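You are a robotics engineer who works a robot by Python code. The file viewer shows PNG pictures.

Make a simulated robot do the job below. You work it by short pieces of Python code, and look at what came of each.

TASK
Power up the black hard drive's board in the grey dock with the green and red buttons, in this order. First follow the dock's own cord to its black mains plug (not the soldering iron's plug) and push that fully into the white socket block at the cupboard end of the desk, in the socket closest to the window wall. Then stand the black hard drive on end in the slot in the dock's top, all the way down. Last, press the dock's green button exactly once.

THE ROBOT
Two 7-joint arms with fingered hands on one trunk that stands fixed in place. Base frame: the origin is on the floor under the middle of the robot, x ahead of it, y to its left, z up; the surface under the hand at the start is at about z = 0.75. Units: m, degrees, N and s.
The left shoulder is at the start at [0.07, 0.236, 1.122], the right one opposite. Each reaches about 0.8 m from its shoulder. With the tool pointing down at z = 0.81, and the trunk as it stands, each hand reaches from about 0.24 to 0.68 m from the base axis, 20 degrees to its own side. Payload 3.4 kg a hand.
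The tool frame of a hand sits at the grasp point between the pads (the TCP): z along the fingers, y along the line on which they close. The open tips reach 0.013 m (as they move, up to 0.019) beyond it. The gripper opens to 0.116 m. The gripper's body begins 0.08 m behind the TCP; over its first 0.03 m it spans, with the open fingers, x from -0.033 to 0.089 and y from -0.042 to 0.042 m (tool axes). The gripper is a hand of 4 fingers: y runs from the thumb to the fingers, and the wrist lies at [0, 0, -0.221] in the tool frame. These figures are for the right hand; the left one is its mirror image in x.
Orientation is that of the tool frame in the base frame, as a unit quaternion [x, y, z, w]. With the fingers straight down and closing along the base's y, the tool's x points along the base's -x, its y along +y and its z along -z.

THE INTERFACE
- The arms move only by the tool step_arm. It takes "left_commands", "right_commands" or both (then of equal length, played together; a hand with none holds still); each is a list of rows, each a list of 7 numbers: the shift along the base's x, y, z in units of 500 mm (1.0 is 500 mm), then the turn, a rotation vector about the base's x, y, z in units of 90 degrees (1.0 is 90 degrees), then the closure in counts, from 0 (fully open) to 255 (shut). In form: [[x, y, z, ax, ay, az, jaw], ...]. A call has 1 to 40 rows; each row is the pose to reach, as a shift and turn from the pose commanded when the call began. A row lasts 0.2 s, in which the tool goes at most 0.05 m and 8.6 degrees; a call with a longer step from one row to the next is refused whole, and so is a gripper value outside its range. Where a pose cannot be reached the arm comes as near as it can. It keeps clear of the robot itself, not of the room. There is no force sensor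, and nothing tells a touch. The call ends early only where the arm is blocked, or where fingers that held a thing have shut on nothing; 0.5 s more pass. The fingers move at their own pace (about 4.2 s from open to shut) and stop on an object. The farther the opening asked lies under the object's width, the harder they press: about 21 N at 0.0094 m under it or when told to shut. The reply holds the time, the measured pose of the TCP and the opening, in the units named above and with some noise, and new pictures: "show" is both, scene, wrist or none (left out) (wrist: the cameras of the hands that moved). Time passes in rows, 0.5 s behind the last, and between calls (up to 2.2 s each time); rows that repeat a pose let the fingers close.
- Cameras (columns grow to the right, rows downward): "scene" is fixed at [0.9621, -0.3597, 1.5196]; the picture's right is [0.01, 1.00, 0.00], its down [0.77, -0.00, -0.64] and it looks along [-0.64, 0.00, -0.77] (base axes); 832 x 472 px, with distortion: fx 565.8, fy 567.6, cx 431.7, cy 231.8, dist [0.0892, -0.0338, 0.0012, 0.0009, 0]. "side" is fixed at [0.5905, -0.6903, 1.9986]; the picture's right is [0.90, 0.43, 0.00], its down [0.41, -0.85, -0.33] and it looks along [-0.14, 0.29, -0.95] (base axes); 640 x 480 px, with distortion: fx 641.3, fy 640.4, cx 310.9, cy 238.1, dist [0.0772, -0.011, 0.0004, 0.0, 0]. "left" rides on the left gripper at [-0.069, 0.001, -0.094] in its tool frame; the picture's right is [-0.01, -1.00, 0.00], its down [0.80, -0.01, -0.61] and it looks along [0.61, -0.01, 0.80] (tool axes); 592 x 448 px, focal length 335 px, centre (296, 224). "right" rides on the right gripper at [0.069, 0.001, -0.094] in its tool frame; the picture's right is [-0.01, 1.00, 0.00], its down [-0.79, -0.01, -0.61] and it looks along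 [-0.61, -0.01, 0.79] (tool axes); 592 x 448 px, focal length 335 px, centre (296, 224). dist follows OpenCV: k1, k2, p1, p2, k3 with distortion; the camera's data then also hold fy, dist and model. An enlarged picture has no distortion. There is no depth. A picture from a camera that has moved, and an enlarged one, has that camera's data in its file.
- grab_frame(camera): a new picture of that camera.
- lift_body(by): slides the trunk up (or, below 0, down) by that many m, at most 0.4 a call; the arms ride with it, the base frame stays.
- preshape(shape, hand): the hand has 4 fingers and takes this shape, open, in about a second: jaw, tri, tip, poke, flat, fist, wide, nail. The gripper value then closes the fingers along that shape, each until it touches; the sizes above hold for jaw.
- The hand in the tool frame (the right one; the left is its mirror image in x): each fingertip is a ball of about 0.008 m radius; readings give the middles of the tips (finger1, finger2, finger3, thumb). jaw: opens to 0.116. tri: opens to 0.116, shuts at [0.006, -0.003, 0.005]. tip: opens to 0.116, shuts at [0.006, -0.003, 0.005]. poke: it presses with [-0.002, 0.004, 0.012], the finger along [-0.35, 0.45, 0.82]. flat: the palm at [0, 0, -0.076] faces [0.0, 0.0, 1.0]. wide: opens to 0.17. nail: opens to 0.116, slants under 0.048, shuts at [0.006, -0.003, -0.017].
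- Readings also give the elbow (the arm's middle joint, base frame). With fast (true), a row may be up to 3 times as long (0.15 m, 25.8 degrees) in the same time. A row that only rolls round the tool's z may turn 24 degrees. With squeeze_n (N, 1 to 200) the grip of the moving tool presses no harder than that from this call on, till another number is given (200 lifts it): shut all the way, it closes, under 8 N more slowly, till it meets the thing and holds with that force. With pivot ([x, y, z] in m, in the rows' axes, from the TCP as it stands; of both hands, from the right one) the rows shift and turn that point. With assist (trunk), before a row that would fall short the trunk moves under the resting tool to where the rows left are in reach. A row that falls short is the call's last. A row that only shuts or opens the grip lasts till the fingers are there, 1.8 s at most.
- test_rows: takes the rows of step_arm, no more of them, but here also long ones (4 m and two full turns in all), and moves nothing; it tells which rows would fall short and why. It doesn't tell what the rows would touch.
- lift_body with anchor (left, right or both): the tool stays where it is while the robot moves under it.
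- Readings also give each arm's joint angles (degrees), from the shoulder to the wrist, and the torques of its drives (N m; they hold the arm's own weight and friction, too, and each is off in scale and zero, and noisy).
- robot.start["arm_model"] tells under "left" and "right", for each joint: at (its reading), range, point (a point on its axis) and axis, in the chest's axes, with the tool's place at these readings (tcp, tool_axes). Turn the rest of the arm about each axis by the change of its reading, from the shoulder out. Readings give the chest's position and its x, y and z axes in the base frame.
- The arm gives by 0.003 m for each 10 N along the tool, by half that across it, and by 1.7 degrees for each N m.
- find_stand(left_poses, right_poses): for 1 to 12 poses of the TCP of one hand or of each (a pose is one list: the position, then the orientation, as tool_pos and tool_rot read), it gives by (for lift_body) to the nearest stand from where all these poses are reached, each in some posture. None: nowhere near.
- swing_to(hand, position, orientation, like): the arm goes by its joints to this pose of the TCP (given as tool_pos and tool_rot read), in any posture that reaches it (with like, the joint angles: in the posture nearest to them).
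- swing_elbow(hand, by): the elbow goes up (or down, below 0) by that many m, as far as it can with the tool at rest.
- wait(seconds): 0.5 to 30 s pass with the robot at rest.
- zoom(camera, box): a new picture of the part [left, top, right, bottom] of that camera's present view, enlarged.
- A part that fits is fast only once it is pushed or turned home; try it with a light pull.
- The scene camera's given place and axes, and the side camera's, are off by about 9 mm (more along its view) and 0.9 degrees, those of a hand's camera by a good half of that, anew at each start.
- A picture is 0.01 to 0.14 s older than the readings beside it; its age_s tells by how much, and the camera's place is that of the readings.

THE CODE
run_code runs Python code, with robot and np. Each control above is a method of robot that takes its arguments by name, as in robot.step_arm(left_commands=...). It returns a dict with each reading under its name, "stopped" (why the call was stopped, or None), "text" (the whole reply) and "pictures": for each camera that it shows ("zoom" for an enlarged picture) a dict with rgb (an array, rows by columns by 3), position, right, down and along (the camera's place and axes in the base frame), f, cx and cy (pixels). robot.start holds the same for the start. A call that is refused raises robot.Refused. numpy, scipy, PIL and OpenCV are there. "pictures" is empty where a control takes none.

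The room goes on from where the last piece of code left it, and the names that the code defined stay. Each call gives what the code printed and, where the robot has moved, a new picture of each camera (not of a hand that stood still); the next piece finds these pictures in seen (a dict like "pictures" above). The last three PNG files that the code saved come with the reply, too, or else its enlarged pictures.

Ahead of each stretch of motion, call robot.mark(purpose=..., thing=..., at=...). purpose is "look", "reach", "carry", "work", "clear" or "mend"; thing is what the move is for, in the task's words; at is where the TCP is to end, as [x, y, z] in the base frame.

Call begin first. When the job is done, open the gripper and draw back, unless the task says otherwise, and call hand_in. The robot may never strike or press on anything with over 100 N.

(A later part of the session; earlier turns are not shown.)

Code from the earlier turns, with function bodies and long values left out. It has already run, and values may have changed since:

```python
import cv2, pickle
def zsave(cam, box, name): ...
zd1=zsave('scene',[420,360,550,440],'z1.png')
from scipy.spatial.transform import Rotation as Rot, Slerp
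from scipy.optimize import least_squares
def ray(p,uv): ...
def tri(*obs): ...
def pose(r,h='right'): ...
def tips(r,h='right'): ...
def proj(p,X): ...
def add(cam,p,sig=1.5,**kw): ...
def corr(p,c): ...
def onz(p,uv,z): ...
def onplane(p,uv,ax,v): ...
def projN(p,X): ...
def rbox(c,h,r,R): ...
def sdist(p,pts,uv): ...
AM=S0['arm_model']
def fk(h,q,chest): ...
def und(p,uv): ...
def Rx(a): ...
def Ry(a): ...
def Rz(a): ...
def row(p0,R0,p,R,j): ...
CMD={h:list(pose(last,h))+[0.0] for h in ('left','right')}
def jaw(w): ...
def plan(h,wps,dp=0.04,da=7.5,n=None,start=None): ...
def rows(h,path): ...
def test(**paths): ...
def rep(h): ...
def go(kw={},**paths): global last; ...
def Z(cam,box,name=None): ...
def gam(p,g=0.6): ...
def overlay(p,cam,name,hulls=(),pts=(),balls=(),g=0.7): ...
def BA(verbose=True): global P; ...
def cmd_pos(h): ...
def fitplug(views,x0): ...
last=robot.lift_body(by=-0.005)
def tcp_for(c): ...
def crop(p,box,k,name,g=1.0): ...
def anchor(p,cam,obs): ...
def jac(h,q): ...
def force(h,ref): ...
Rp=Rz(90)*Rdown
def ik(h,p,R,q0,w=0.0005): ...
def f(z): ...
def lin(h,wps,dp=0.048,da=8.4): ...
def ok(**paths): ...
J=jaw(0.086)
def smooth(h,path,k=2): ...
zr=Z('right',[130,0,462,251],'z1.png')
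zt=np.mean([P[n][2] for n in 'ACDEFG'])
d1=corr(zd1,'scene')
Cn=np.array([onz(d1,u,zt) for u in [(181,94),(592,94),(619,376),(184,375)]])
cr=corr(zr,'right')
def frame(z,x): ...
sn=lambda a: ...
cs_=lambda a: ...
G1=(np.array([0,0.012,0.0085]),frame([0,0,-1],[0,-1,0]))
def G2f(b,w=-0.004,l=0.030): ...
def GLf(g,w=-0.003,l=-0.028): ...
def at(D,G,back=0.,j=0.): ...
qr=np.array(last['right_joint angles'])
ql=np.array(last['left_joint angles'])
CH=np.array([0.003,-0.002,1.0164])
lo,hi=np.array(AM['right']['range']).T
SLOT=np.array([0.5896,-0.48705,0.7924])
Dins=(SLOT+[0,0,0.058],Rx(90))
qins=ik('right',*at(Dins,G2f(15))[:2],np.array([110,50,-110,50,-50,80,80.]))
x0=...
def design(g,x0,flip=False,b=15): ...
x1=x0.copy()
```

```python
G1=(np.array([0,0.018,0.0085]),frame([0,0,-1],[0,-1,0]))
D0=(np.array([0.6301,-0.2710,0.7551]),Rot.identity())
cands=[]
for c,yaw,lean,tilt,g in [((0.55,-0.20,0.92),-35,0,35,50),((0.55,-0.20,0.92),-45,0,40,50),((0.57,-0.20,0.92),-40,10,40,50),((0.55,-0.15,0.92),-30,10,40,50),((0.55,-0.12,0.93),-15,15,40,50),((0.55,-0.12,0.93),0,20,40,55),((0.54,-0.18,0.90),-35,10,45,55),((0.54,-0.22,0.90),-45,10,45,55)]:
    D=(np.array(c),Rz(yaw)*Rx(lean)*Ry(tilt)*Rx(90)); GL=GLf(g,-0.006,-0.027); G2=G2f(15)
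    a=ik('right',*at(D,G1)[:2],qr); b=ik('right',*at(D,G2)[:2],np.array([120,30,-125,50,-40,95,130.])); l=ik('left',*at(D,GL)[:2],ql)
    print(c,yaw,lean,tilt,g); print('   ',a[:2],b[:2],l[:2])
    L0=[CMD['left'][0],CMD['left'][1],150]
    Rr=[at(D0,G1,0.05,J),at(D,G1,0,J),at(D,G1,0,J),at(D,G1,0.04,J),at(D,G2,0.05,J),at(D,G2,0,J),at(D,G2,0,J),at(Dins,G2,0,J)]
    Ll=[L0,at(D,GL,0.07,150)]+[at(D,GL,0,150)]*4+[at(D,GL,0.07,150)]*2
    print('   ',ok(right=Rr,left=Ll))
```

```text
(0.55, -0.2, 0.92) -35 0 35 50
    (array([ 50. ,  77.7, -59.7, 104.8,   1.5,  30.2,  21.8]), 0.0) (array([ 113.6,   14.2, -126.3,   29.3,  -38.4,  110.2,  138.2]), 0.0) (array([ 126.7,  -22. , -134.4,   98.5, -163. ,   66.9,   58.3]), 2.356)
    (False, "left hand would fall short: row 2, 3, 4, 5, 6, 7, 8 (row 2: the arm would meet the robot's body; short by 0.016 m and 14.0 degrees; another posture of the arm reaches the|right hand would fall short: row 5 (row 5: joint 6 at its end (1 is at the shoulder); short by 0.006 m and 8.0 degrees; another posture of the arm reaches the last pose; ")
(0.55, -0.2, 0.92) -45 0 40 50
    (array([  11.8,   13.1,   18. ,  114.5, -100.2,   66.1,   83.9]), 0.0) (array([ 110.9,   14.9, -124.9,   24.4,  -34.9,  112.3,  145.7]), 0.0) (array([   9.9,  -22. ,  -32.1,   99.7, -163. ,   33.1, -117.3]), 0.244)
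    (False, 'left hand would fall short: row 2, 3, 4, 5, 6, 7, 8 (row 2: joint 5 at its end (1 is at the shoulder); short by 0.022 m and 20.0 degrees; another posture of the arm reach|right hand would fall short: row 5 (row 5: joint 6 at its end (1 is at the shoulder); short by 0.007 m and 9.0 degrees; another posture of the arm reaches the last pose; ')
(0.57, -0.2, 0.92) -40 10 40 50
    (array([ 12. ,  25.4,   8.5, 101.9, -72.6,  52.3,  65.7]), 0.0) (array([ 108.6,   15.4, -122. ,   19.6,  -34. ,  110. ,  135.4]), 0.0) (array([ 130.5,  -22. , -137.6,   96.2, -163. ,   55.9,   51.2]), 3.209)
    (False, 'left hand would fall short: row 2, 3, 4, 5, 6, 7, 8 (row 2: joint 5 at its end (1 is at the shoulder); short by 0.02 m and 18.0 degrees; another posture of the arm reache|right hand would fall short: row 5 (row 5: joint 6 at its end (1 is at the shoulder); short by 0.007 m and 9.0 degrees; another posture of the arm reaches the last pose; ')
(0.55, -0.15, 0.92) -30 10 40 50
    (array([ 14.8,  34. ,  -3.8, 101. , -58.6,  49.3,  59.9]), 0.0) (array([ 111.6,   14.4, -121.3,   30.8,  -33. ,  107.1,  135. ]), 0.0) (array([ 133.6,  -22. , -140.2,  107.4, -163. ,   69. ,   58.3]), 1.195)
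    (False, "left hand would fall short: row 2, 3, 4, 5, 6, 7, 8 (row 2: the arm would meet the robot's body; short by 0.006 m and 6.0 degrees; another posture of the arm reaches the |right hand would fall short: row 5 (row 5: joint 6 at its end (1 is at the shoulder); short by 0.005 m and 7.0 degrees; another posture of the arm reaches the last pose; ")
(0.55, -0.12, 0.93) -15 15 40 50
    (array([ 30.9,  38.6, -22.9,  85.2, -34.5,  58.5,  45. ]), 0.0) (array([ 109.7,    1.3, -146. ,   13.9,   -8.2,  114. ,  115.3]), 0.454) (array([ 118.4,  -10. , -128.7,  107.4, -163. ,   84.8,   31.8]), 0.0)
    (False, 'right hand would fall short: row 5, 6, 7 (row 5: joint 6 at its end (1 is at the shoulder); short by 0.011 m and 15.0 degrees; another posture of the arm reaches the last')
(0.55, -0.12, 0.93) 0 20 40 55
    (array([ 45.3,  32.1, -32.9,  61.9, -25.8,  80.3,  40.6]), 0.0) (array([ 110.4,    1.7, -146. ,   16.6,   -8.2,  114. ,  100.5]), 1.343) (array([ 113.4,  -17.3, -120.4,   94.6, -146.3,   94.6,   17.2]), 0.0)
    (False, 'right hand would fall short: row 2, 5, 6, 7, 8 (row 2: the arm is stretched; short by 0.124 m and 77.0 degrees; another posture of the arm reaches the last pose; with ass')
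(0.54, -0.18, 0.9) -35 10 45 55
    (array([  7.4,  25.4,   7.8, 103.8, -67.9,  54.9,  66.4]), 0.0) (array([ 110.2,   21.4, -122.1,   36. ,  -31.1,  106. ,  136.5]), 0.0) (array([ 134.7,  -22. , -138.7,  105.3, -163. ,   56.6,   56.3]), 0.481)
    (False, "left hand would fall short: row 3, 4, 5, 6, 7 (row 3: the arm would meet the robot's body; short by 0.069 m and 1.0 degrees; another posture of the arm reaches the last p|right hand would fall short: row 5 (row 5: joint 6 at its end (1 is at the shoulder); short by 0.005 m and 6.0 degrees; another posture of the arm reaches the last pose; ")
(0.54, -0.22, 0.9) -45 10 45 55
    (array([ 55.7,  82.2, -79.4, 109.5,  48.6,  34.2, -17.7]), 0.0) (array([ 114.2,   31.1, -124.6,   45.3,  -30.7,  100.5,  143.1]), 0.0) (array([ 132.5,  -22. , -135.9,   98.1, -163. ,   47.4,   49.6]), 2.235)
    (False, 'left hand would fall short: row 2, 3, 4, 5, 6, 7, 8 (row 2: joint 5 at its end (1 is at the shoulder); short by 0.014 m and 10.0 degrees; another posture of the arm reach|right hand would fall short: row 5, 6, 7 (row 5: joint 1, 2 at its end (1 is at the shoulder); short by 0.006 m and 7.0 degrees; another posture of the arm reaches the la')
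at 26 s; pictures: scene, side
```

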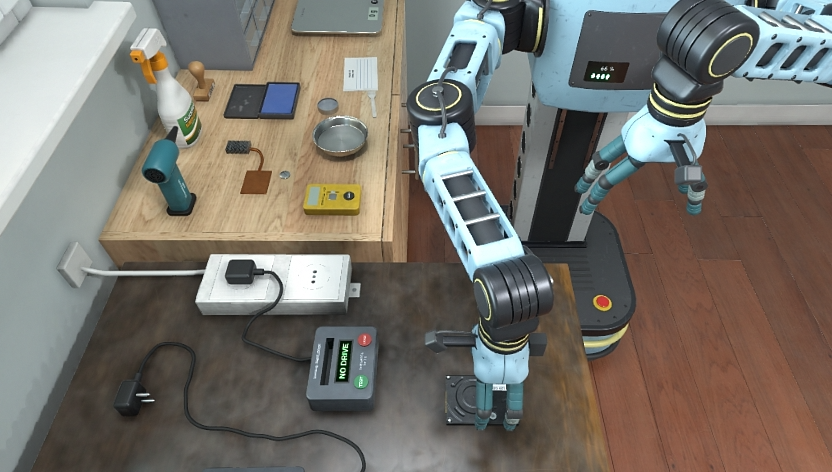

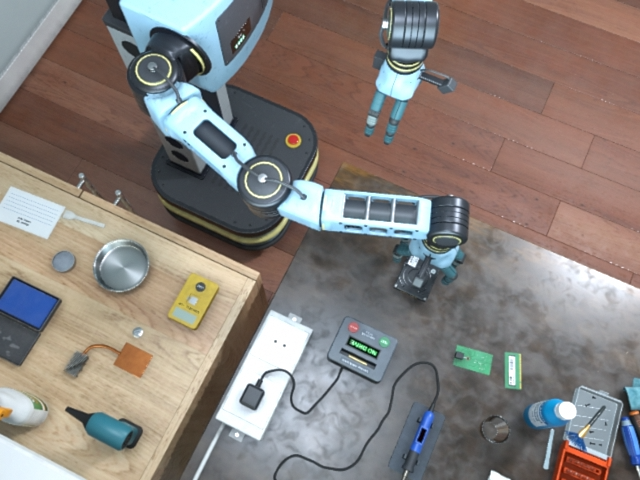

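```python
import time
def skew(a): return np.array([[0,-a[2],a[1]],[a[2],0,-a[0]],[-a[1],a[0],0]])
FM={}
for h in AM:
    m=AM[h]; ax=np.array(m['axis']); ax/=np.linalg.norm(ax,axis=1)[:,None]; K=np.array([skew(a) for a in ax])
    FM[h]=(np.array(m['point']),K,K@K,np.array(m['at']),np.array(m['tcp']),np.array(m['tool_axes']).T)
I3=np.eye(3); _c={}
def ffk(h,q):
    key=(h,q.tobytes())
    if key in _c: return _c[key]
    Pp,K,K2,a0,tc,T=FM[h]; th=np.radians(q-a0); Rs=I3+np.sin(th)[:,None,None]*K+(1-np.cos(th))[:,None,None]*K2
    R=I3;t=CH.copy();pts=[]
    for i in range(7):
        w=R@Pp[i]+t; pts.append(w); R=R@Rs[i]; t=w-R@Pp[i]
    if len(_c)>5000:_c.clear()
    _c[key]=(R@tc+t,R@T,pts); return _c[key]
def design2(g,fl,fr,seed,b=15,static=False,ymax=-0.16):
    rng=np.random.default_rng(seed)
    GL=GLf(g,-0.006*np.sign(g),-0.027); GL=(GL[0],GL[1]*Rz(180*fl)); G2=G2f(b,0); G2=(G2[0],G2[1]*Rz(180*fr))
    qi=qins[0]-np.array([0,0,0,0,0,0,180*fr])
    spec=[('right',G1,0,0),('right',G2,1,0.04),('right',G2,1,0),('left',GL,0,0.06),('left',GL,0,0),('left',GL,1,0)]
    spec=[(h,G[0]-G[1].apply([0,0,bk]),G[1].as_matrix(),k) for h,G,k,bk in spec]
    B=Rx(90).as_matrix(); w=np.array([1,1,.7,1,.6,.6,.5])*0.03
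    def f(x):
        Ds=[(x[6*k:6*k+3],cv2.Rodrigues(x[6*k+3:6*k+6])[0]@B) for k in (0,1)]; Q=x[12:].reshape(6,7); o=[]
        for (h,gp,gR,k),q in zip(spec,Q):
            pp,RR,pts=ffk(h,q); o+=[(pp-Ds[k][0]-Ds[k][1]@gp)*1000,(RR-Ds[k][1]@gR).ravel()*150,np.maximum(0,lo+10-q)*.5,np.maximum(0,q-hi+10)*.5,[max(0,0.86-pts[5][2])*300,max(0,0.31-pts[5][0])*300,max(0,25-q[5])*.3]]
        o+=[(Q[0]-qr)*w,(Q[1]-Q[0])*w,(Q[2]-Q[1])*w*3,(qi-Q[2])*w,(Q[3]-ql)*w,(Q[4]-Q[3])*w*3,(Q[5]-Q[4])*w*(30 if static else 1.5)]
        for k in (0,1): o.append([max(0,0.86-x[6*k+2])*300,(x[6*k+2]-0.86)*10,max(0,x[6*k+1]-ymax)*300,max(0,0.45-x[6*k])*300])
        return np.concatenate(o)
    r0=(Rz(rng.uniform(-70,20))*Rx(rng.uniform(-30,30))*Ry(rng.uniform(0,70)*(np.sign(g) or 1))).as_rotvec()
    x0=np.r_[0.52,-0.17,0.92,r0,0.52,-0.17,0.92,r0,qr,qi,qi,ql,ql,ql]
    s=least_squares(f,x0,x_scale=np.r_[([0.01]*3+[0.05]*3)*2,[3]*42],max_nfev=50); x=s.x
    return s.cost,g,fl,fr,x,GL,G2
def show(r):
    c,g,fl,fr,x,GL,G2=r
    print(round(c,1),g,fl,fr,[(x[6*k:6*k+3].round(3),Rot.from_rotvec(x[6*k+3:6*k+6]).as_euler('ZXY',degrees=True).round(0)) for k in (0,1)])
    print(x[12:].reshape(6,7).round(0)[[0,1,3,5]])
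    Ds=[(x[6*k:6*k+3],Rot.from_rotvec(x[6*k+3:6*k+6])*Rx(90)) for k in (0,1)]
    print('  dirs',[at(Ds[k],G)[1].apply([0,0,1]).round(2) for k,G in ((0,G1),(1,G2),(0,GL),(1,GL))])
t0=time.time(); RES=[]
for g in (50,0,-50):
    for fl in (0,1):
        for fr in (0,1):
            if time.time()-t0<50: RES.append(design2(g,fl,fr,1))
print(time.time()-t0,len(RES))
for r in sorted(RES,key=lambda r:r[0])[:6]: show(r)
```

```text
7.437090635299683 12
6.2 -50 0 0 [(array([ 0.487, -0.16 ,  0.882]), array([ 45., -52., -68.])), (array([ 0.598, -0.16 ,  0.908]), array([ 94., -16., -32.]))]
[[ 92.  41. -84.  70. -52. 105. -75.]
 [101.  51. -92.  66. -42.  78.   4.]
 [ 76.   6. -66.  39. -43.  84. -50.]
 [ 64.   1. -61.  36. -26.  59. -27.]]
  dirs [array([-0.44,  0.44, -0.78]), array([ 0.13,  0.75, -0.65]), array([-0.37, -0.88, -0.29]), array([ 0.04, -0.99,  0.13])]
6.8 50 0 0 [(array([ 0.558, -0.16 ,  0.896]), array([  7., -15.,  90.])), (array([ 0.489, -0.272,  0.866]), array([-57.,  39.,  69.]))]
[[  80.   39.  -83.   46.  -21.   89.   86.]
 [  95.   58. -104.   49.  -21.  103.  121.]
 [ 109.   -7.  -89.   85. -113.   84.   16.]
 [ 109.  -13. -116.   95. -154.   54.  -21.]]
  dirs [array([-0.11,  0.96, -0.25]), array([-0.13,  0.88, -0.46]), array([ 0.66, -0.12, -0.74]), array([ 0.73, -0.57, -0.37])]
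6.8 -50 0 1 [(array([ 0.48 , -0.191,  0.884]), array([ 34., -52., -78.])), (array([ 0.51 , -0.16 ,  0.938]), array([ 68.,   3., -26.]))]
[[  92.   51.  -84.   79.  -52.  100.  -78.]
 [ 110.   66.  -88.   99.  -54.   75. -122.]
 [  81.   -0.  -72.   34.  -42.   84.  -53.]
 [  67.   -4.  -65.   29.  -18.   83.   -8.]]
  dirs [array([-0.34,  0.5 , -0.79]), array([ 0.21,  0.62, -0.76]), array([-0.38, -0.85, -0.37]), array([-0.35, -0.9 ,  0.25])]
8.3 50 0 1 [(array([ 0.573, -0.16 ,  0.895]), array([ 2., -8., 75.])), (array([ 0.468, -0.278,  0.86 ]), array([-58.,  26.,  68.]))]
[[  79.   39.  -85.   45.  -12.   85.   68.]
 [  96.   60. -102.   53.  -29.  105.  -46.]
 [ 110.  -11.  -98.   89. -125.   87.   21.]
 [ 110.  -11. -116.   97. -154.   47.  -10.]]
  dirs [array([-0.04,  0.99, -0.15]), array([-0.2 ,  0.82, -0.54]), array([ 0.82, -0.05, -0.57]), array([ 0.64, -0.64, -0.42])]
11.3 0 1 1 [(array([ 0.542, -0.16 ,  1.038]), array([ 28.,  54., -36.])), (array([ 0.622, -0.16 ,  0.927]), array([-31.,  71.,  35.]))]
[[  60.   26.  -56.   44.   22.  104.  -26.]
 [  86.   47.  -83.   49.  -23.   80.  -78.]
 [  63.   -1.  -42.   35.  -25.   82. -117.]
 [  62.   -3.  -49.   32.  -29.   61.  -93.]]
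  dirs [array([-0.27,  0.52,  0.81]), array([ 0.16,  0.94, -0.3 ]), array([-0.21, -0.85,  0.48]), array([ 0.1 , -0.96,  0.26])]
11.7 0 0 0 [(array([ 0.593, -0.16 ,  0.877]), array([ -5., -23., 138.])), (array([ 0.45 , -0.216,  0.938]), array([-77.,  32., 105.]))]
[[  84.   44.  -92.   55.  -22.   73.  137.]
 [  89.   61. -106.   59.    5.  105.  132.]
 [  94.    8.  -81.   93. -125.   74.    3.]
 [  87.   23.  -92.  113. -154.   24.  -59.]]
  dirs [array([ 0.08,  0.92, -0.39]), array([-0.23,  0.97,  0.  ]), array([ 0.64, -0.35, -0.69]), array([ 0.35, -0.91, -0.22])]
at 26 s; pictures: none, as the robot has not moved
```

```python
t0=time.time(); RES2=[];RES3=[]
for seed in (2,3,4):
  for g in (50,-50,-30):
    for fl,fr in ((0,0),(0,1),(1,0)):
        if time.time()-t0<55:
            RES2.append(design2(g,fl,fr,seed,ymax=-0.18)); RES3.append(design2(g,fl,fr,seed,static=True,ymax=-0.18))
print(time.time()-t0,len(RES2))
def top(R,n):
    sn_=set()
    for r in sorted(R,key=lambda r:r[0]):
        k=(r[1],r[2],r[3])
        if k in sn_: continue
        sn_.add(k); show(r)
        if len(sn_)>=n: break
top(RES2,4); print('STATIC'); top(RES3,4)
```

```text
28.908027172088623 27
5.8 -50 0 1 [(array([ 0.493, -0.18 ,  0.873]), array([ 39., -43., -79.])), (array([ 0.548, -0.18 ,  0.922]), array([ 77.,  11., -29.]))]
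[[  90.   43.  -87.   64.  -45.  105.  -89.]
 [ 103.   53.  -89.   69.  -44.   87. -143.]
 [  81.    2.  -68.   38.  -51.   83.  -40.]
 [  64.   -4.  -61.   32.  -25.   71.   -0.]]
  dirs [array([-0.46,  0.57, -0.68]), array([ 0.02,  0.71, -0.7 ]), array([-0.34, -0.82, -0.46]), array([-0.18, -0.97,  0.18])]
6.4 -50 0 0 [(array([ 0.486, -0.18 ,  0.884]), array([ 43., -52., -69.])), (array([ 0.591, -0.18 ,  0.911]), array([ 93., -15., -32.]))]
[[ 93.  44. -85.  72. -52. 105. -77.]
 [103.  53. -92.  68. -42.  79.   4.]
 [ 74.   1. -56.  36. -55.  86. -49.]
 [ 61.  -5. -47.  32. -41.  62. -24.]]
  dirs [array([-0.42,  0.44, -0.79]), array([ 0.14,  0.74, -0.66]), array([-0.37, -0.88, -0.3 ]), array([ 0.02, -0.99,  0.14])]
6.8 -30 0 1 [(array([ 0.491, -0.18 ,  0.873]), array([ 40., -45., -95.])), (array([ 0.555, -0.18 ,  0.951]), array([ 78.,  12., -40.]))]
[[  90.   43.  -87.   65.  -47.  105. -106.]
 [ 101.   56.  -88.   66.  -35.   85. -147.]
 [  79.    2.  -65.   39.  -51.   85.  -41.]
 [  62.   -4.  -55.   34.  -22.   70.   -1.]]
  dirs [array([-0.46,  0.54, -0.71]), array([ 0.06,  0.83, -0.56]), array([-0.37, -0.84, -0.41]), array([-0.13, -0.94,  0.33])]
6.8 50 0 0 [(array([ 0.555, -0.18 ,  0.895]), array([  6., -18.,  92.])), (array([ 0.483, -0.283,  0.865]), array([-58.,  37.,  69.]))]
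[[  82.   41.  -84.   47.  -23.   90.   88.]
 [  96.   59. -105.   49.  -22.  104.  122.]
 [ 107.   -7.  -88.   83. -113.   82.   16.]
 [ 107.  -13. -114.   93. -154.   53.  -22.]]
  dirs [array([-0.1 ,  0.95, -0.31]), array([-0.12,  0.87, -0.47]), array([ 0.64, -0.17, -0.75]), array([ 0.71, -0.59, -0.39])]
STATIC
13.0 -30 1 0 [(array([ 0.531, -0.18 ,  1.027]), array([26., 51., -4.])), (array([ 0.532, -0.181,  1.021]), array([27., 51., -5.]))]
[[  58.   26.  -47.   43.   13.  105.    8.]
 [ 104.   48.  -78.   54.  -40.  101.   97.]
 [  60.   -4.  -44.   34.  -23.   82. -123.]
 [  61.   -8.  -45.   38.  -24.   74. -122.]]
  dirs [array([-0.28,  0.57,  0.77]), array([-0.03,  0.81, -0.59]), array([-0.22, -0.82,  0.52]), array([-0.22, -0.83,  0.51])]
13.1 -50 1 0 [(array([ 0.477, -0.18 ,  1.013]), array([33., 46., -0.])), (array([ 0.477, -0.181,  1.006]), array([33., 47., -1.]))]
[[  55.   36.  -54.   59.   17.  105.   10.]
 [ 106.   51.  -80.   64.  -39.  105.   95.]
 [  60.    0.  -54.   41.  -18.   85. -131.]
 [  60.   -2.  -56.   49.  -19.   76. -130.]]
  dirs [array([-0.38,  0.58,  0.72]), array([-0.16,  0.74, -0.66]), array([-0.39, -0.8 ,  0.44]), array([-0.39, -0.81,  0.43])]
15.2 -30 0 0 [(array([ 0.481, -0.24 ,  0.892]), array([ 88., -70., -44.])), (array([ 0.488, -0.239,  0.898]), array([ 92., -69., -42.]))]
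[[ 117.   41. -114.   77.  -58.  105.  -99.]
 [ 118.  105. -124.  112.  -21.   52.  -67.]
 [  59.   -1.  -54.   42.  -40.   73.  -74.]
 [  60.   -8.  -55.   38.  -40.   67.  -75.]]
  dirs [array([-0.34,  0.01, -0.94]), array([ 0.48,  0.85, -0.2 ]), array([-0.28, -0.95,  0.09]), array([-0.26, -0.96,  0.11])]
16.5 -50 0 0 [(array([ 0.512, -0.235,  0.896]), array([103., -73., -19.])), (array([ 0.522, -0.232,  0.902]), array([107., -71., -17.]))]
[[ 116.   35. -113.   72.  -62.  105.  -89.]
 [ 115.  105. -118.  120.  -34.   36.  -57.]
 [  57.    4.  -56.   51.  -38.   60.  -78.]
 [  60.   -5.  -56.   42.  -37.   57.  -79.]]
  dirs [array([-0.28, -0.06, -0.96]), array([ 0.62,  0.74, -0.27]), array([-0.12, -0.99,  0.1 ]), array([-0.09, -0.99,  0.12])]
at 26 s; pictures: none, as the robot has not moved
```

```python
ref=last
pd=np.array([0.6300,-0.2710+0.015,0.7630])
robot.mark(purpose='reach',thing="the black hard drive",at=pd.tolist())
Jn=jaw(0.080)
path=plan('right',[(pd,Rp,Jn)],n=5); path=[[a,b,Jn] for a,b,_ in path]
o=ok(right=path); print(o)
if o[0]: go(right=path); print('F',force('right',ref)); print(tips(last))
zr=Z('right',[60,0,532,357],'z1.png'); zsn=Z('scene',[430,365,560,445],'z2.png'); zsd=Z('side',[365,215,485,305],'z3.png')
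```

```text
(True, 'every row is in reach')
t 27.9 rows [5] stopped None
right pos [ 0.63   -0.2555  0.7641] err mm [0.  0.5 1.1] rot err [ 0.16 -0.16 -0.16] w 0.0802
  tips [[0.0188, 0.0483, 0.0045], [-0.0191, 0.0485, 0.0048], [-0.0195, -0.0482, 0.0051], [0.0192, -0.0482, 0.005]]
  q [83.8, 24.9, -81.6, 43.9, -98.1, 89.6, 18.7] tau [10.49, 0.56, 3.21, 1.51, 0.04, 0.03, 0.11] elbow [0.3312, -0.326, 0.9918] chest [0.0043, -0.0015, 1.0162]
F [-0.7 -0.3  0.4]
[[ 0.5817 -0.2742  0.7594]
 [ 0.5816 -0.2362  0.7592]
 [ 0.6783 -0.2361  0.7592]
 [ 0.6782 -0.2748  0.7592]]
at 28 s; pictures: scene, right, side, z1.png, z2.png, z3.png
```

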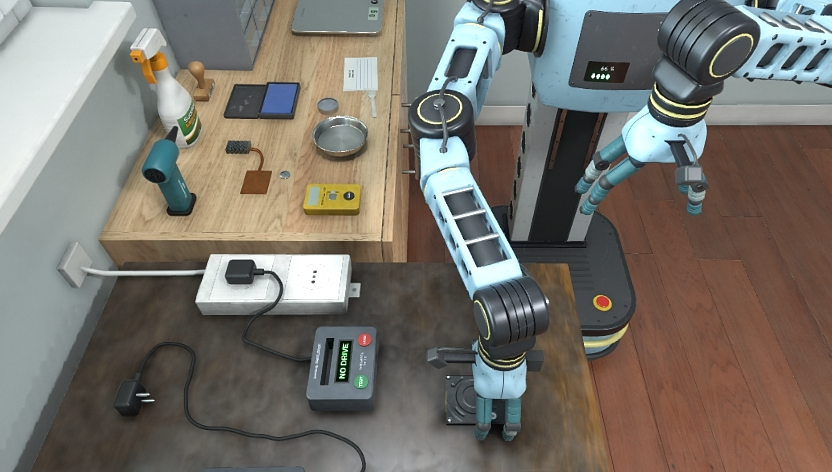

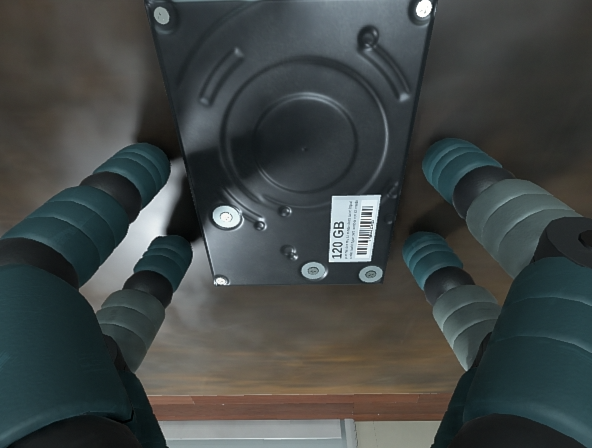

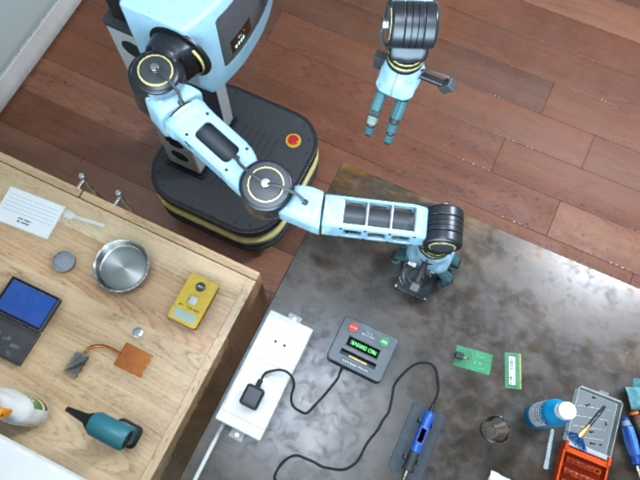

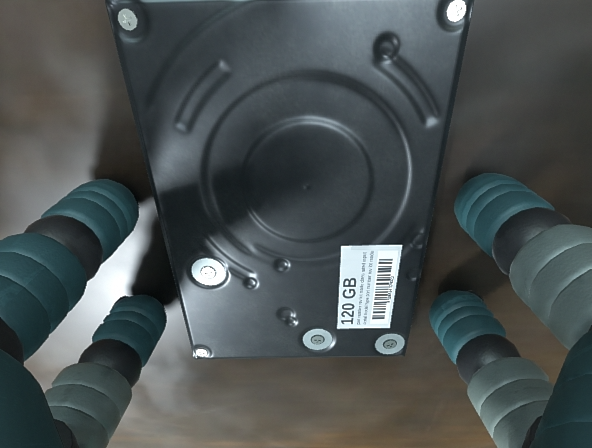

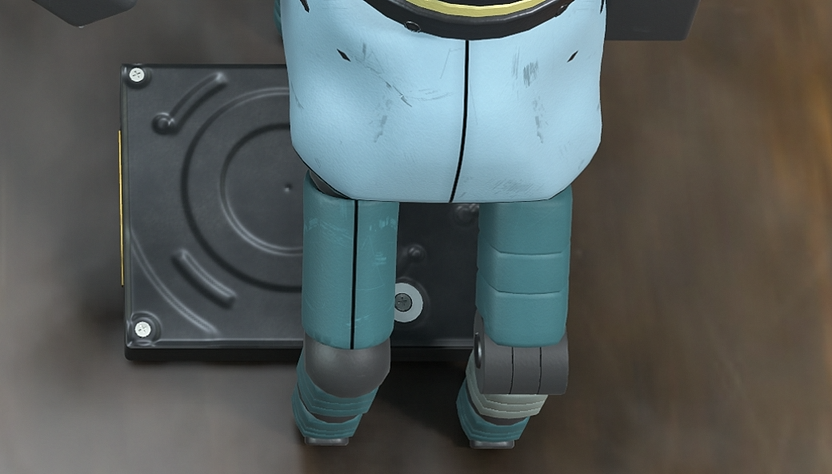

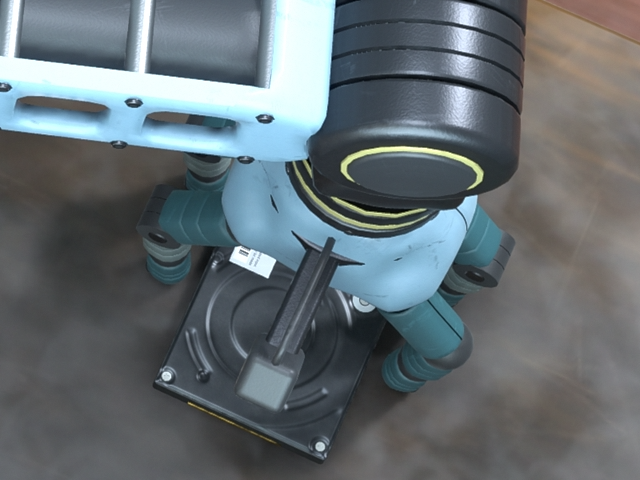

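```python
add('right',zr,1.5,A=(456,10.5),F=(127.5,19.5),D=(208,271),E=(202.5,353),C=(319,339),B=(389.5,344),G=(306,186.5))
pd2=pd+[0.0002,0,-0.002]
robot.mark(purpose='reach',thing="the black hard drive",at=pd2.tolist())
go(dict(squeeze_n=15),right=[[pd2,Rp,Jn],[pd2,Rp,255]]); print('F',force('right',ref)); print(tips(last))
zr=Z('right',[60,0,532,357],'z1.png'); zsn=Z('scene',[430,365,560,445],'z2.png')
```

```text
t 29.4 rows [2] stopped None
right pos [ 0.6295 -0.2539  0.7623] err mm [-0.7  2.1  1.3] rot err [ 0.16 -0.16 -0.16] w 0.0641
  tips [[0.0194, 0.0403, 0.0051], [-0.0187, 0.0401, 0.004], [-0.0186, -0.0412, 0.0047], [0.0178, -0.0397, 0.0043]]
  q [83.8, 24.4, -81.6, 43.1, -98.1, 89.5, 18.5] tau [9.12, 0.24, 2.58, 1.63, -0.03, -0.16, 0.01] elbow [0.3297, -0.3241, 0.991] chest [0.0036, -0.0012, 1.0162]
F [ 0.   0.2 -2.5]
[[ 0.5892 -0.2732  0.757 ]
 [ 0.5895 -0.2351  0.7582]
 [ 0.6708 -0.2354  0.7578]
 [ 0.6692 -0.2718  0.7581]]
at 29 s; pictures: scene, right, side, z1.png, z2.png
```

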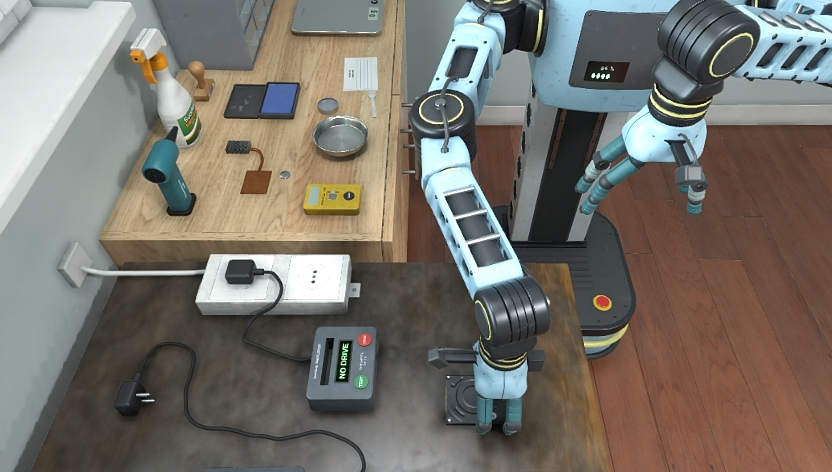

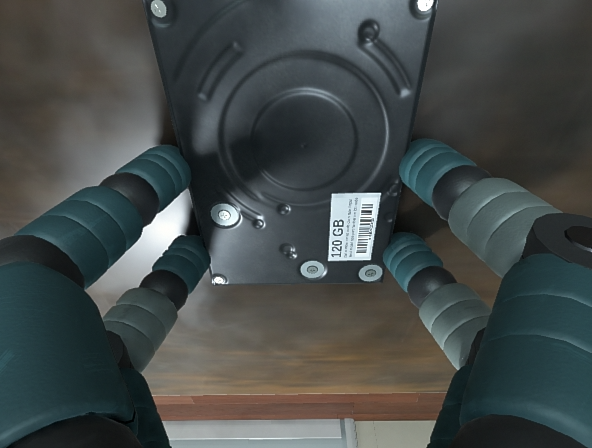

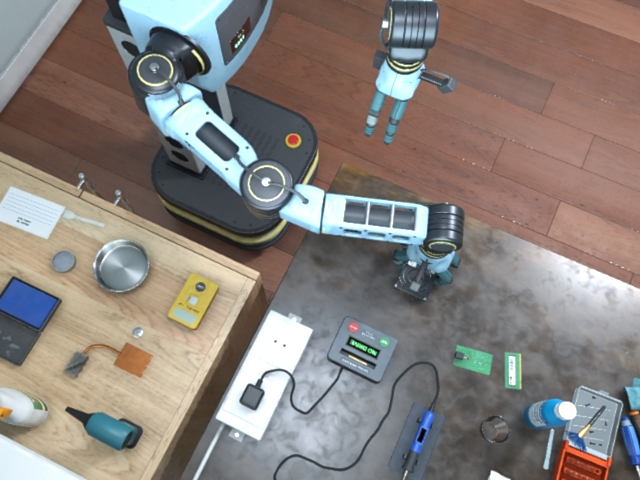

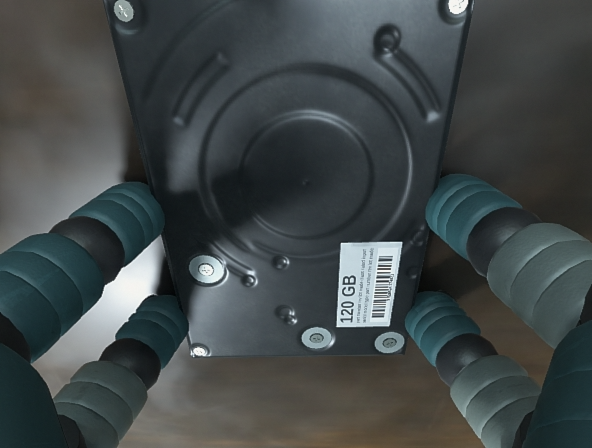

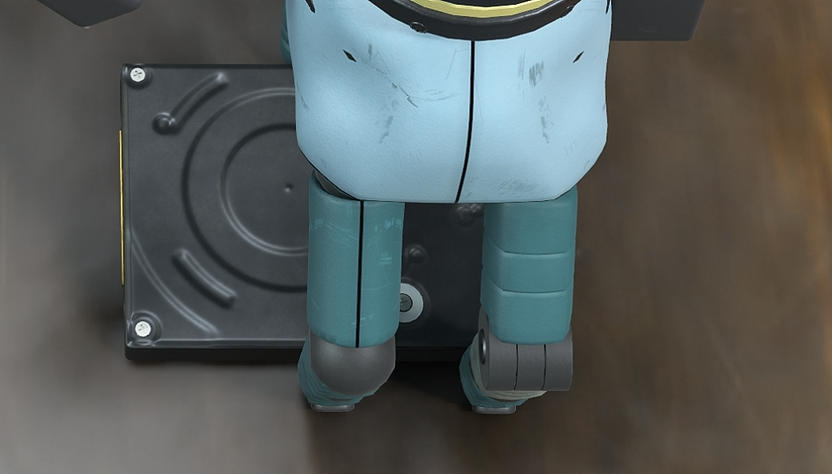

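```python
G1=(np.array([-0.0003,0.0163,0.0072]),frame([0,0,-1],[0,-1,0]))
def hand_spheres(h,p,R,w):
    sx=1 if h=='right' else -1; S=[]
    def cap(a,b,ra,rb,n=5):
        for u in np.linspace(0,1,n): S.append([*(np.array(a)*(1-u)+np.array(b)*u),ra*(1-u)+rb*u])
    yt=w/2+0.008; ym=0.037+0.5*yt
    for x in(-.019,.019):
        for s_ in(-1,1):
            cap([x,s_*yt,.005],[x,s_*ym,-.036],.008,.011,7); cap([x,s_*ym,-.036],[x,s_*.028,-.08],.012,.012)
    for x in(-.01,.01): cap([x,-.018,-.102],[x,.018,-.102],.027,.027,3)
    cap([0,0,-.125],[0,0,-.221],.03,.048); cap([-.045,0,-.11],[.078,0,-.104],.013,.018,7)
    S=np.array(S); S[:,0]*=sx; S[:,:3]=p+R.apply(S[:,:3]); return S
def clr(a,b): return (np.linalg.norm(a[:,None,:3]-b[None,:,:3],axis=2)-a[:,None,3]-b[None,:,3]).min()
DH=np.array([0.0347,0.0498,0.0047])
def clr_drive(a,D):
    q=np.abs(D[1].inv().apply(a[:,:3]-D[0]))-DH
    return (np.linalg.norm(np.maximum(q,0),axis=1)+np.minimum(q.max(1),0)-a[:,3]).min()
def mkD(c,z,x,y): return (np.array(c),Rz(z)*Rx(x)*Ry(y)*Rx(90))
GL=GLf(-50,0.005,-0.026); G2=G2f(15,-0.004,0.026)
for D1,D2 in [(mkD([0.486,-0.18,0.884],43,-52,-69),mkD([0.585,-0.18,0.90],90,-15,-32)),
              (mkD([0.50,-0.185,0.865],45,-50,-69),mkD([0.56,-0.185,0.885],85,-15,-32)),
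              (mkD([0.51,-0.185,0.85],50,-55,-66),mkD([0.55,-0.185,0.87],85,-15,-32))]:
    print('axes',D1[1].as_matrix().T.round(2).tolist(),D2[1].as_matrix().T.round(2).tolist())
    print('turns',[round(np.degrees((a*b.inv()).magnitude())) for a,b in((D1[1],D0[1]),(D2[1],D1[1]),(at(D2,G2)[1],at(D1,G1)[1]),(Dins[1],D2[1]),(at(D1,GL)[1],CMD['left'][1]))])
    a=ik('right',*at(D1,G1)[:2],qr); b=ik('right',*at(D2,G2,0.045)[:2],a[0]); l=ik('left',*at(D1,GL)[:2],np.array([74,1,-56,36,-55,86,-49.])); l2=ik('left',*at(D2,GL)[:2],l[0]); print(a[:2],b[:2],l[:2],l2[:2])
    L0=[CMD['left'][0],CMD['left'][1],150]
    Rr=[at(D0,G1,0.05,255),at(D1,G1,0,255),at(D1,G1,0,255),at(D1,G1,0.05,255),at(D2,G2,0.045,255),at(D2,G2,0,255),at(D2,G2,0,255),at(Dins,G2,0.01,255)]
    Ll=[L0,at(D1,GL,0.06,150)]+[at(D1,GL,0,150)]*2+[at(D2,GL,0,150)]*2+[at(D2,GL,0.07,150)]*2
    print('   ',ok(right=Rr,left=Ll))
print('clear G1/GL',[round(1000*clr(hand_spheres('right',*at(D1,G1)[:2],0.065),hand_spheres('left',*at(D1,GL,bk)[:2],w))) for bk,w in((0.06,.03),(0.04,.03),(0.02,.03),(0,.03),(0,.008))])
print('clear open',[round(1000*clr(hand_spheres('right',*at(D1,G1,bk)[:2],0.082),hand_spheres('left',*at(D1,GL)[:2],.008))) for bk in(0,0.02,0.04,0.06)])
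print('clear G2/GL',[round(1000*clr(hand_spheres('right',*at(D2,G2,bk)[:2],0.03),hand_spheres('left',*at(D2,GL)[:2],.008))) for bk in(0,0.02,0.04)])
```

```text
axes [[-0.24, 0.78, 0.57], [-0.88, -0.43, 0.22], [0.42, -0.45, 0.79]] [[-0.14, 0.85, 0.51], [-0.22, -0.53, 0.82], [0.97, -0.0, 0.26]]
turns [116, 53, 98, 99, 73]
(array([ 78.2,  40.3, -60.4,  71.2, -66. , 114. , -71.1]), 0.0) (array([ 79.9,  54.9, -59. ,  74.2, -60.9,  83.2,  14.1]), 0.0) (array([ 71.4,  -4.4, -57.7,  37.7, -56.3,  79.9, -48.1]), 0.0) (array([ 66.4, -11.7, -44.6,  15.7, -41.5,  71.3, -29.2]), 0.0)
    (True, 'every row is in reach')
axes [[-0.25, 0.76, 0.6], [-0.85, -0.47, 0.23], [0.45, -0.45, 0.77]] [[-0.06, 0.86, 0.51], [-0.26, -0.51, 0.82], [0.96, -0.08, 0.26]]
turns [118, 49, 104, 95, 73]
(array([ 80.4,  37.4, -66.3,  62.3, -65. , 114. , -79.4]), 0.0) (array([ 80.4,  66.2, -65.8,  89. , -57.2,  72.9,  19.2]), 0.0) (array([ 73.4,  -9.6, -57.8,  25.7, -56.4,  81.3, -51.8]), 0.0) (array([ 66.6, -13.8, -46.5,  11.4, -40.3,  76.6, -31.3]), 0.123)
    (False, 'left hand would fall short: row 5 (row 5: the arm is stretched; short by 0.034 m and 36.0 degrees; another posture of the arm reaches the last pose; with assist the robot')
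axes [[-0.31, 0.79, 0.52], [-0.84, -0.49, 0.23], [0.44, -0.37, 0.82]] [[-0.06, 0.86, 0.51], [-0.26, -0.51, 0.82], [0.96, -0.08, 0.26]]
turns [119, 50, 107, 95, 77]
(array([ 81.8,  34.5, -68.9,  60.1, -70.2, 114. , -82.5]), 0.0) (array([ 79.7,  69. , -68.2,  92.5, -56. ,  70. ,  18.2]), 0.0) (array([ 69.6,  -8.4, -56.1,  26.8, -55.6,  77.7, -57.8]), 0.0) (array([ 61.7, -10.9, -46.3,  19.4, -42.1,  74.2, -30.4]), 0.0)
    (True, 'every row is in reach')
clear G1/GL [31, 17, 9, 10, 8]
clear open [12, 10, 12, 20]
clear G2/GL [28, 47, 67]
at 29 s; pictures: scene, side
```

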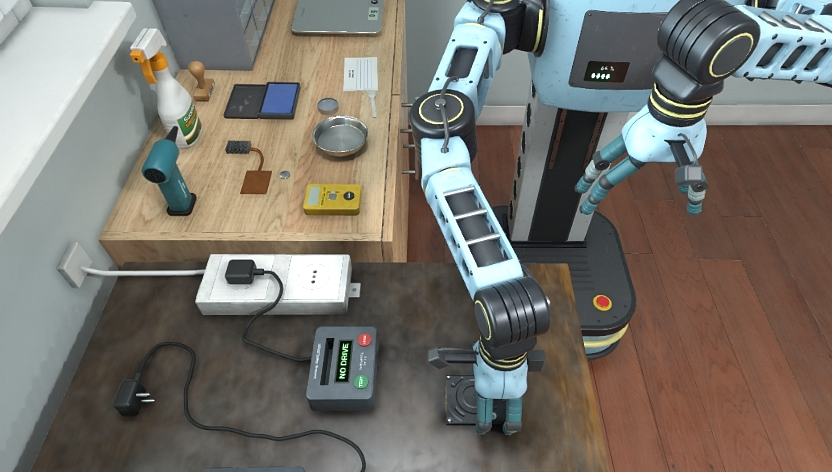

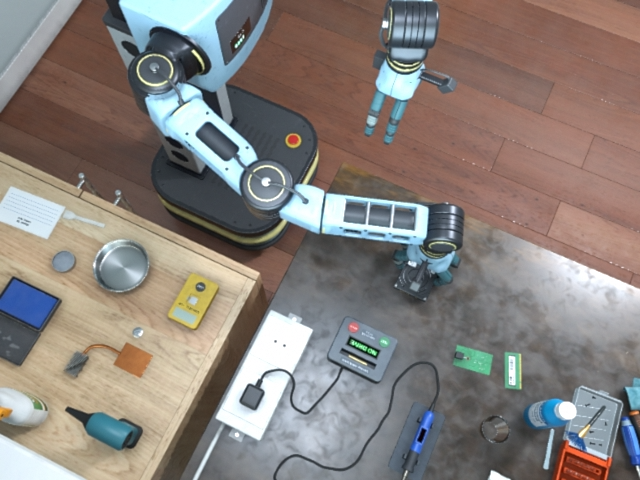

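```python
D1=mkD([0.495,-0.18,0.865],47,-53,-68); D2=mkD([0.555,-0.172,0.885],88,-15,-32)
print(ik('left',*at(D2,GL)[:2],l2[0]))
robot.mark(purpose='carry',thing="the black hard drive",at=at(D1,G1)[0].tolist())
go(right=[[pd2+[0,0,d],Rp,255] for d in (0.003,0.009,0.017,0.026)]); print('F',force('right',ref))
zr=Z('right',[60,0,532,357],'z1.png'); zsn=Z('scene',[430,355,560,435],'z2.png')
```

```text
(array([ 55.6,  -2.1, -47.1,  39.7, -43.4,  65.1, -22.9]), 0.0, array([0.3068, 0.2049, 0.8786]))
t 30.9 rows [4] stopped None
right pos [ 0.6303 -0.2564  0.7867] err mm [ 0.1 -0.4 -0.3] rot err [ 0.24 -0.08 -0.16] w 0.0636
  tips [[0.0194, 0.0403, 0.0051], [-0.0187, 0.0401, 0.004], [-0.0186, -0.0412, 0.0047], [0.0178, -0.0397, 0.0043]]
  q [86.1, 24.9, -81.2, 43.9, -97.7, 92.0, 18.8] tau [11.33, 0.0, 3.39, 0.99, 0.01, 0.07, 0.0] elbow [0.3312, -0.3225, 1.0014] chest [0.0045, -0.0015, 1.0162]
F [-0.  -0.   1.4]
at 31 s; pictures: scene, right, side, z1.png, z2.png
```

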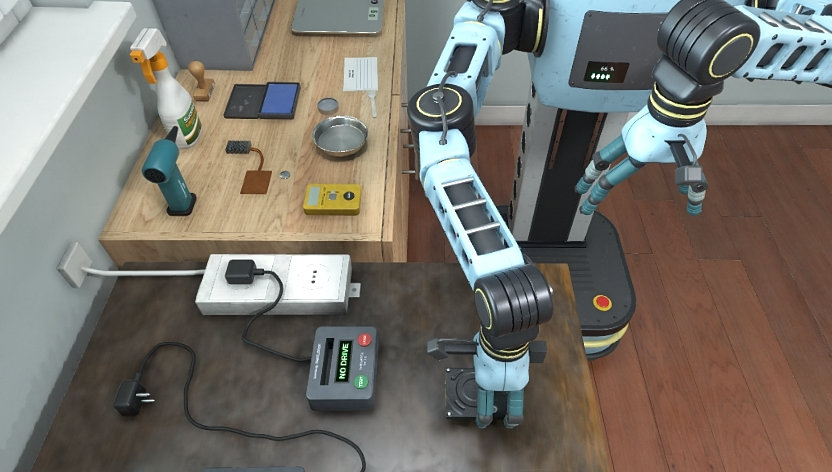

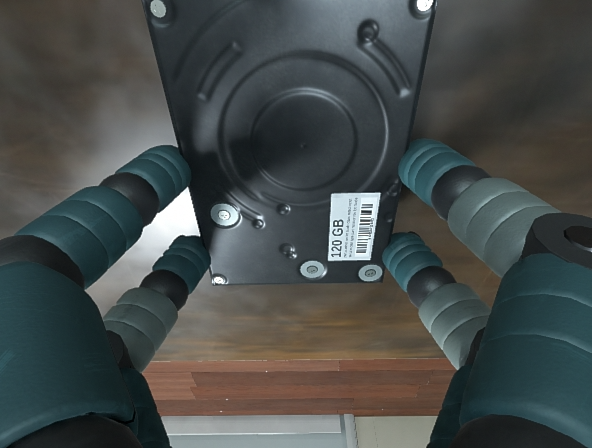

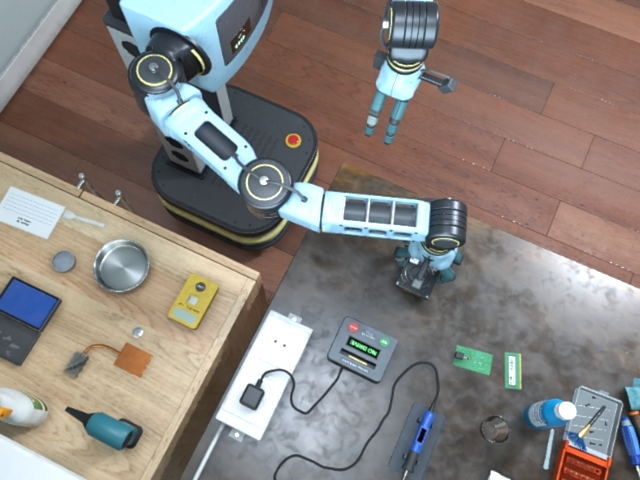

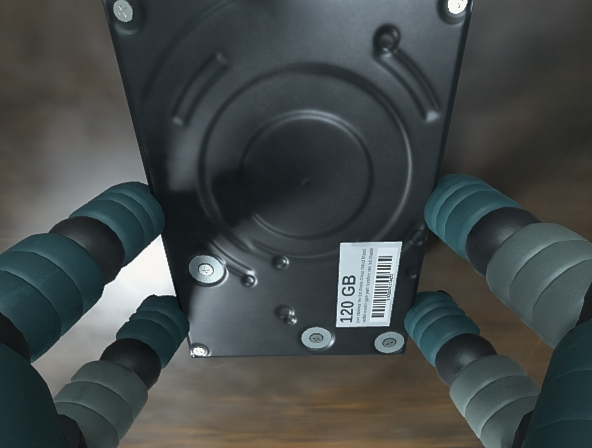

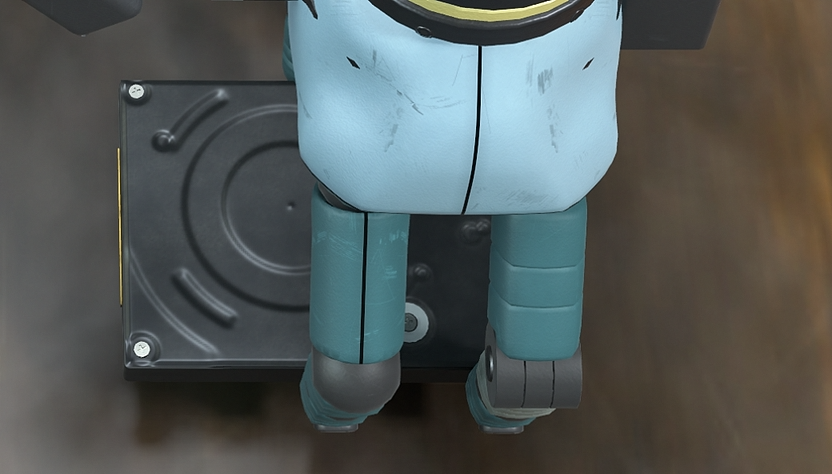

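```python
CMD['left'][0]=cmd_pos('left'); print(CMD['left'][0],last['left_tool_pos'])
JL=jaw(0.030)
def constj(p,j): return [[a,b,j] for a,b,_ in p]
tgt=at(D1,G1,0,255); st=CMD['right']
mid=[st[0]*0.55+tgt[0]*0.45+[0,-0.012,0.012],Slerp([0,1],Rot.concatenate([st[1],tgt[1]]))(0.5),255]
pr=plan('right',[mid,tgt]); N=len(pr)
tl=at(D1,GL,0.05,JL); sl=CMD['left']
midl=[at(D1,GL,0.10)[0]*0.6+sl[0]*0.4+[0,0.0,0],Slerp([0,1],Rot.concatenate([sl[1],tl[1]]))(0.55),JL]
pl=constj(plan('left',[midl,tl],n=N),JL)
def drive_of(w,G): 
    R=w[1]*G[1].inv(); return (w[0]-R.apply(G[0]),R)
cl=[];cd=[];zm=[]
for i,(a,b) in enumerate(zip(pr,pl)):
    A=hand_spheres('right',*a[:2],0.065);B=hand_spheres('left',*b[:2],max(0.03,0.116-0.005*i))
    cl.append(round(1000*clr(A,B))); cd.append(round(1000*clr_drive(B,drive_of(a,G1)))); zm.append(round(min((A[:,2]-A[:,3]).min(),(B[:,2]-B[:,3]).min()),3))
print(cl,cd,min(zm)); o=ok(right=pr,left=pl); print(o,N)
if o[0] and min(cl)>15 and min(cd)>8 and min(zm)>0.765:
    robot.mark(purpose='carry',thing="the black hard drive",at=tgt[0].tolist())
    go(right=pr,left=pl)
    zr=Z('right',[60,0,532,357],'z1.png')
```

```text
[ 0.459  -0.0777  0.9941] [0.4601, -0.079, 0.9941]
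[126, 122, 121, 120, 111, 107, 108, 112, 95, 81, 69, 60, 55, 41, 32, 20, 21, 24] [236, 225, 212, 200, 188, 172, 153, 136, 121, 110, 101, 96, 87, 71, 49, 26, 20, 20] 0.776
(True, 'every row is in reach') 18
t 35.9 rows [18, 18] stopped None
right pos [ 0.4838 -0.1907  0.8744] err mm [-0.6  0.2  0.1] rot err [0.06 0.22 0.26] w 0.0635
  tips [[0.0194, 0.0403, 0.0051], [-0.0187, 0.0401, 0.004], [-0.0186, -0.0412, 0.0047], [0.0197, -0.04, 0.0034]]
  q [85.4, 39.8, -75.2, 67.4, -61.0, 110.1, -78.9] tau [9.7, 0.62, 4.39, 1.25, 0.47, 0.12, 0.02] elbow [0.2952, -0.3903, 1.005] chest [0.0045, 0.0001, 1.0175]
left pos [ 0.5329 -0.1142  0.8779] err mm [-0.8 -0.   0.4] rot err [-0.    0.01 -0.17] w 0.0297
  tips [[-0.0186, 0.0233, 0.0054], [0.0188, 0.023, 0.0044], [0.018, -0.0228, 0.0049], [-0.019, -0.0225, 0.0055]]
  q [71.0, 4.1, -61.1, 42.7, -50.3, 78.8, -49.6] tau [14.81, -1.81, 4.04, 3.56, 0.72, -0.28, -0.01] elbow [0.3348, 0.2304, 0.9412] chest [0.0045, 0.0001, 1.0175]
at 36 s; pictures: scene, right, left, side, z1.png
```

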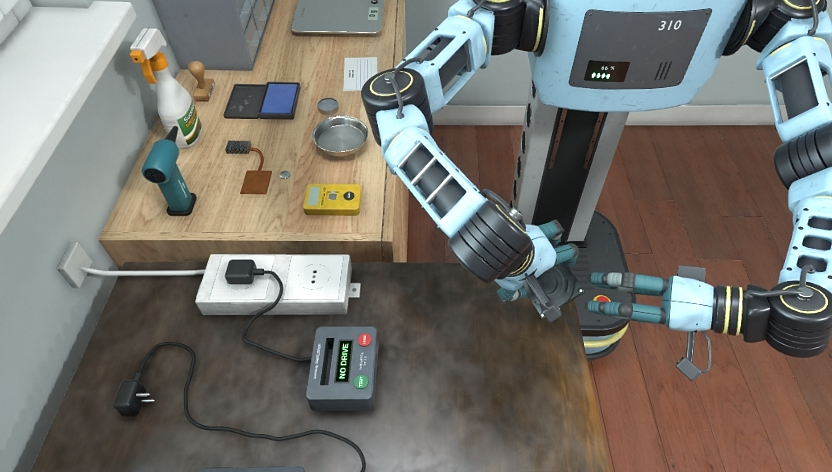

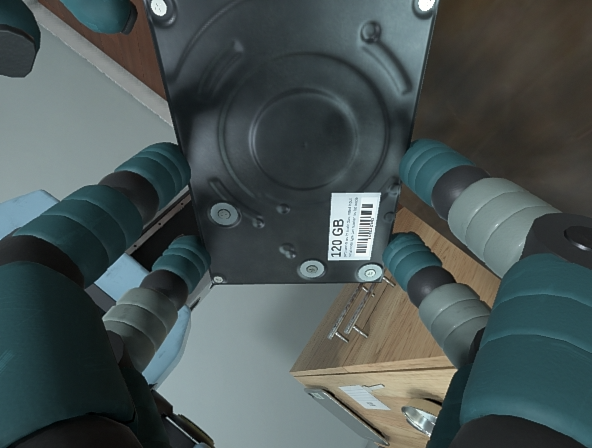

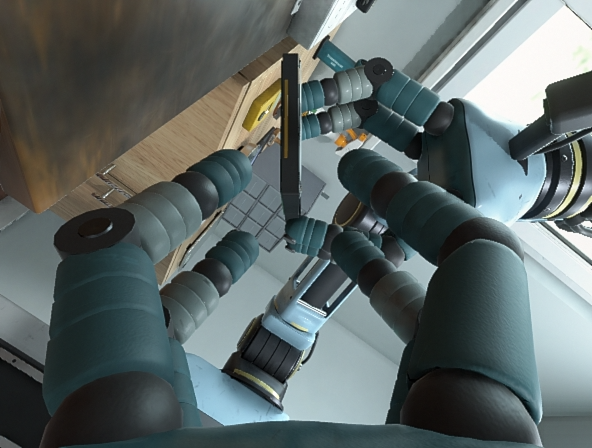

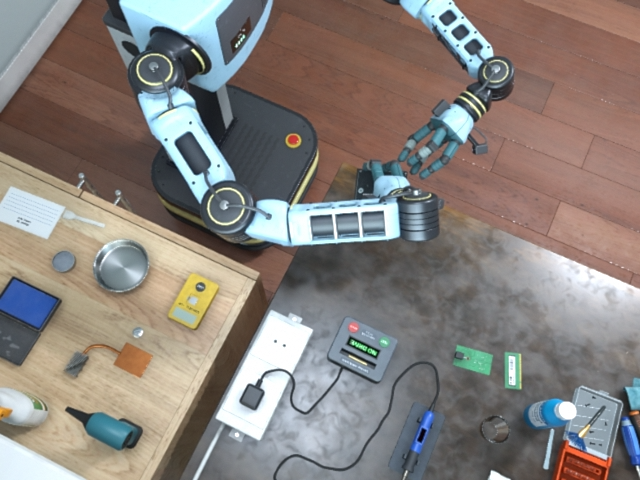

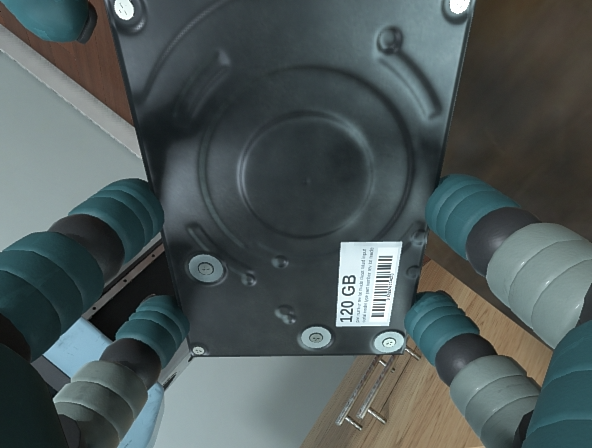

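```python
tl=at(D1,GL,0,JL); tl[0]=tl[0]+D1[1].apply([0,0,-0.0007])
robot.mark(purpose='reach',thing="the black hard drive",at=tl[0].tolist())
pl=constj(plan('left',[tl],n=5),JL); o=ok(left=pl); print(o)
if o[0]: go(left=pl)
zl=Z('left',[150,40,450,300],'z2.png'); zr=Z('right',[60,0,532,357],'z1.png')
```

```text
(True, 'every row is in reach')
t 37.3 rows [5] stopped None
left pos [ 0.516  -0.1578  0.8633] err mm [-1.   1.2  0.5] rot err [-0.    0.01 -0.17] w 0.0297
  tips [[-0.0186, 0.0233, 0.0054], [0.0188, 0.023, 0.0044], [0.018, -0.0228, 0.0049], [-0.019, -0.0225, 0.0055]]
  q [69.4, -0.6, -62.5, 42.4, -51.7, 74.0, -49.5] tau [14.49, -3.0, 3.79, 3.68, 0.65, -0.33, -0.01] elbow [0.3285, 0.2088, 0.9331] chest [0.0044, -0.0002, 1.0175]
at 37 s; pictures: scene, left, side, z2.png, z1.png
```

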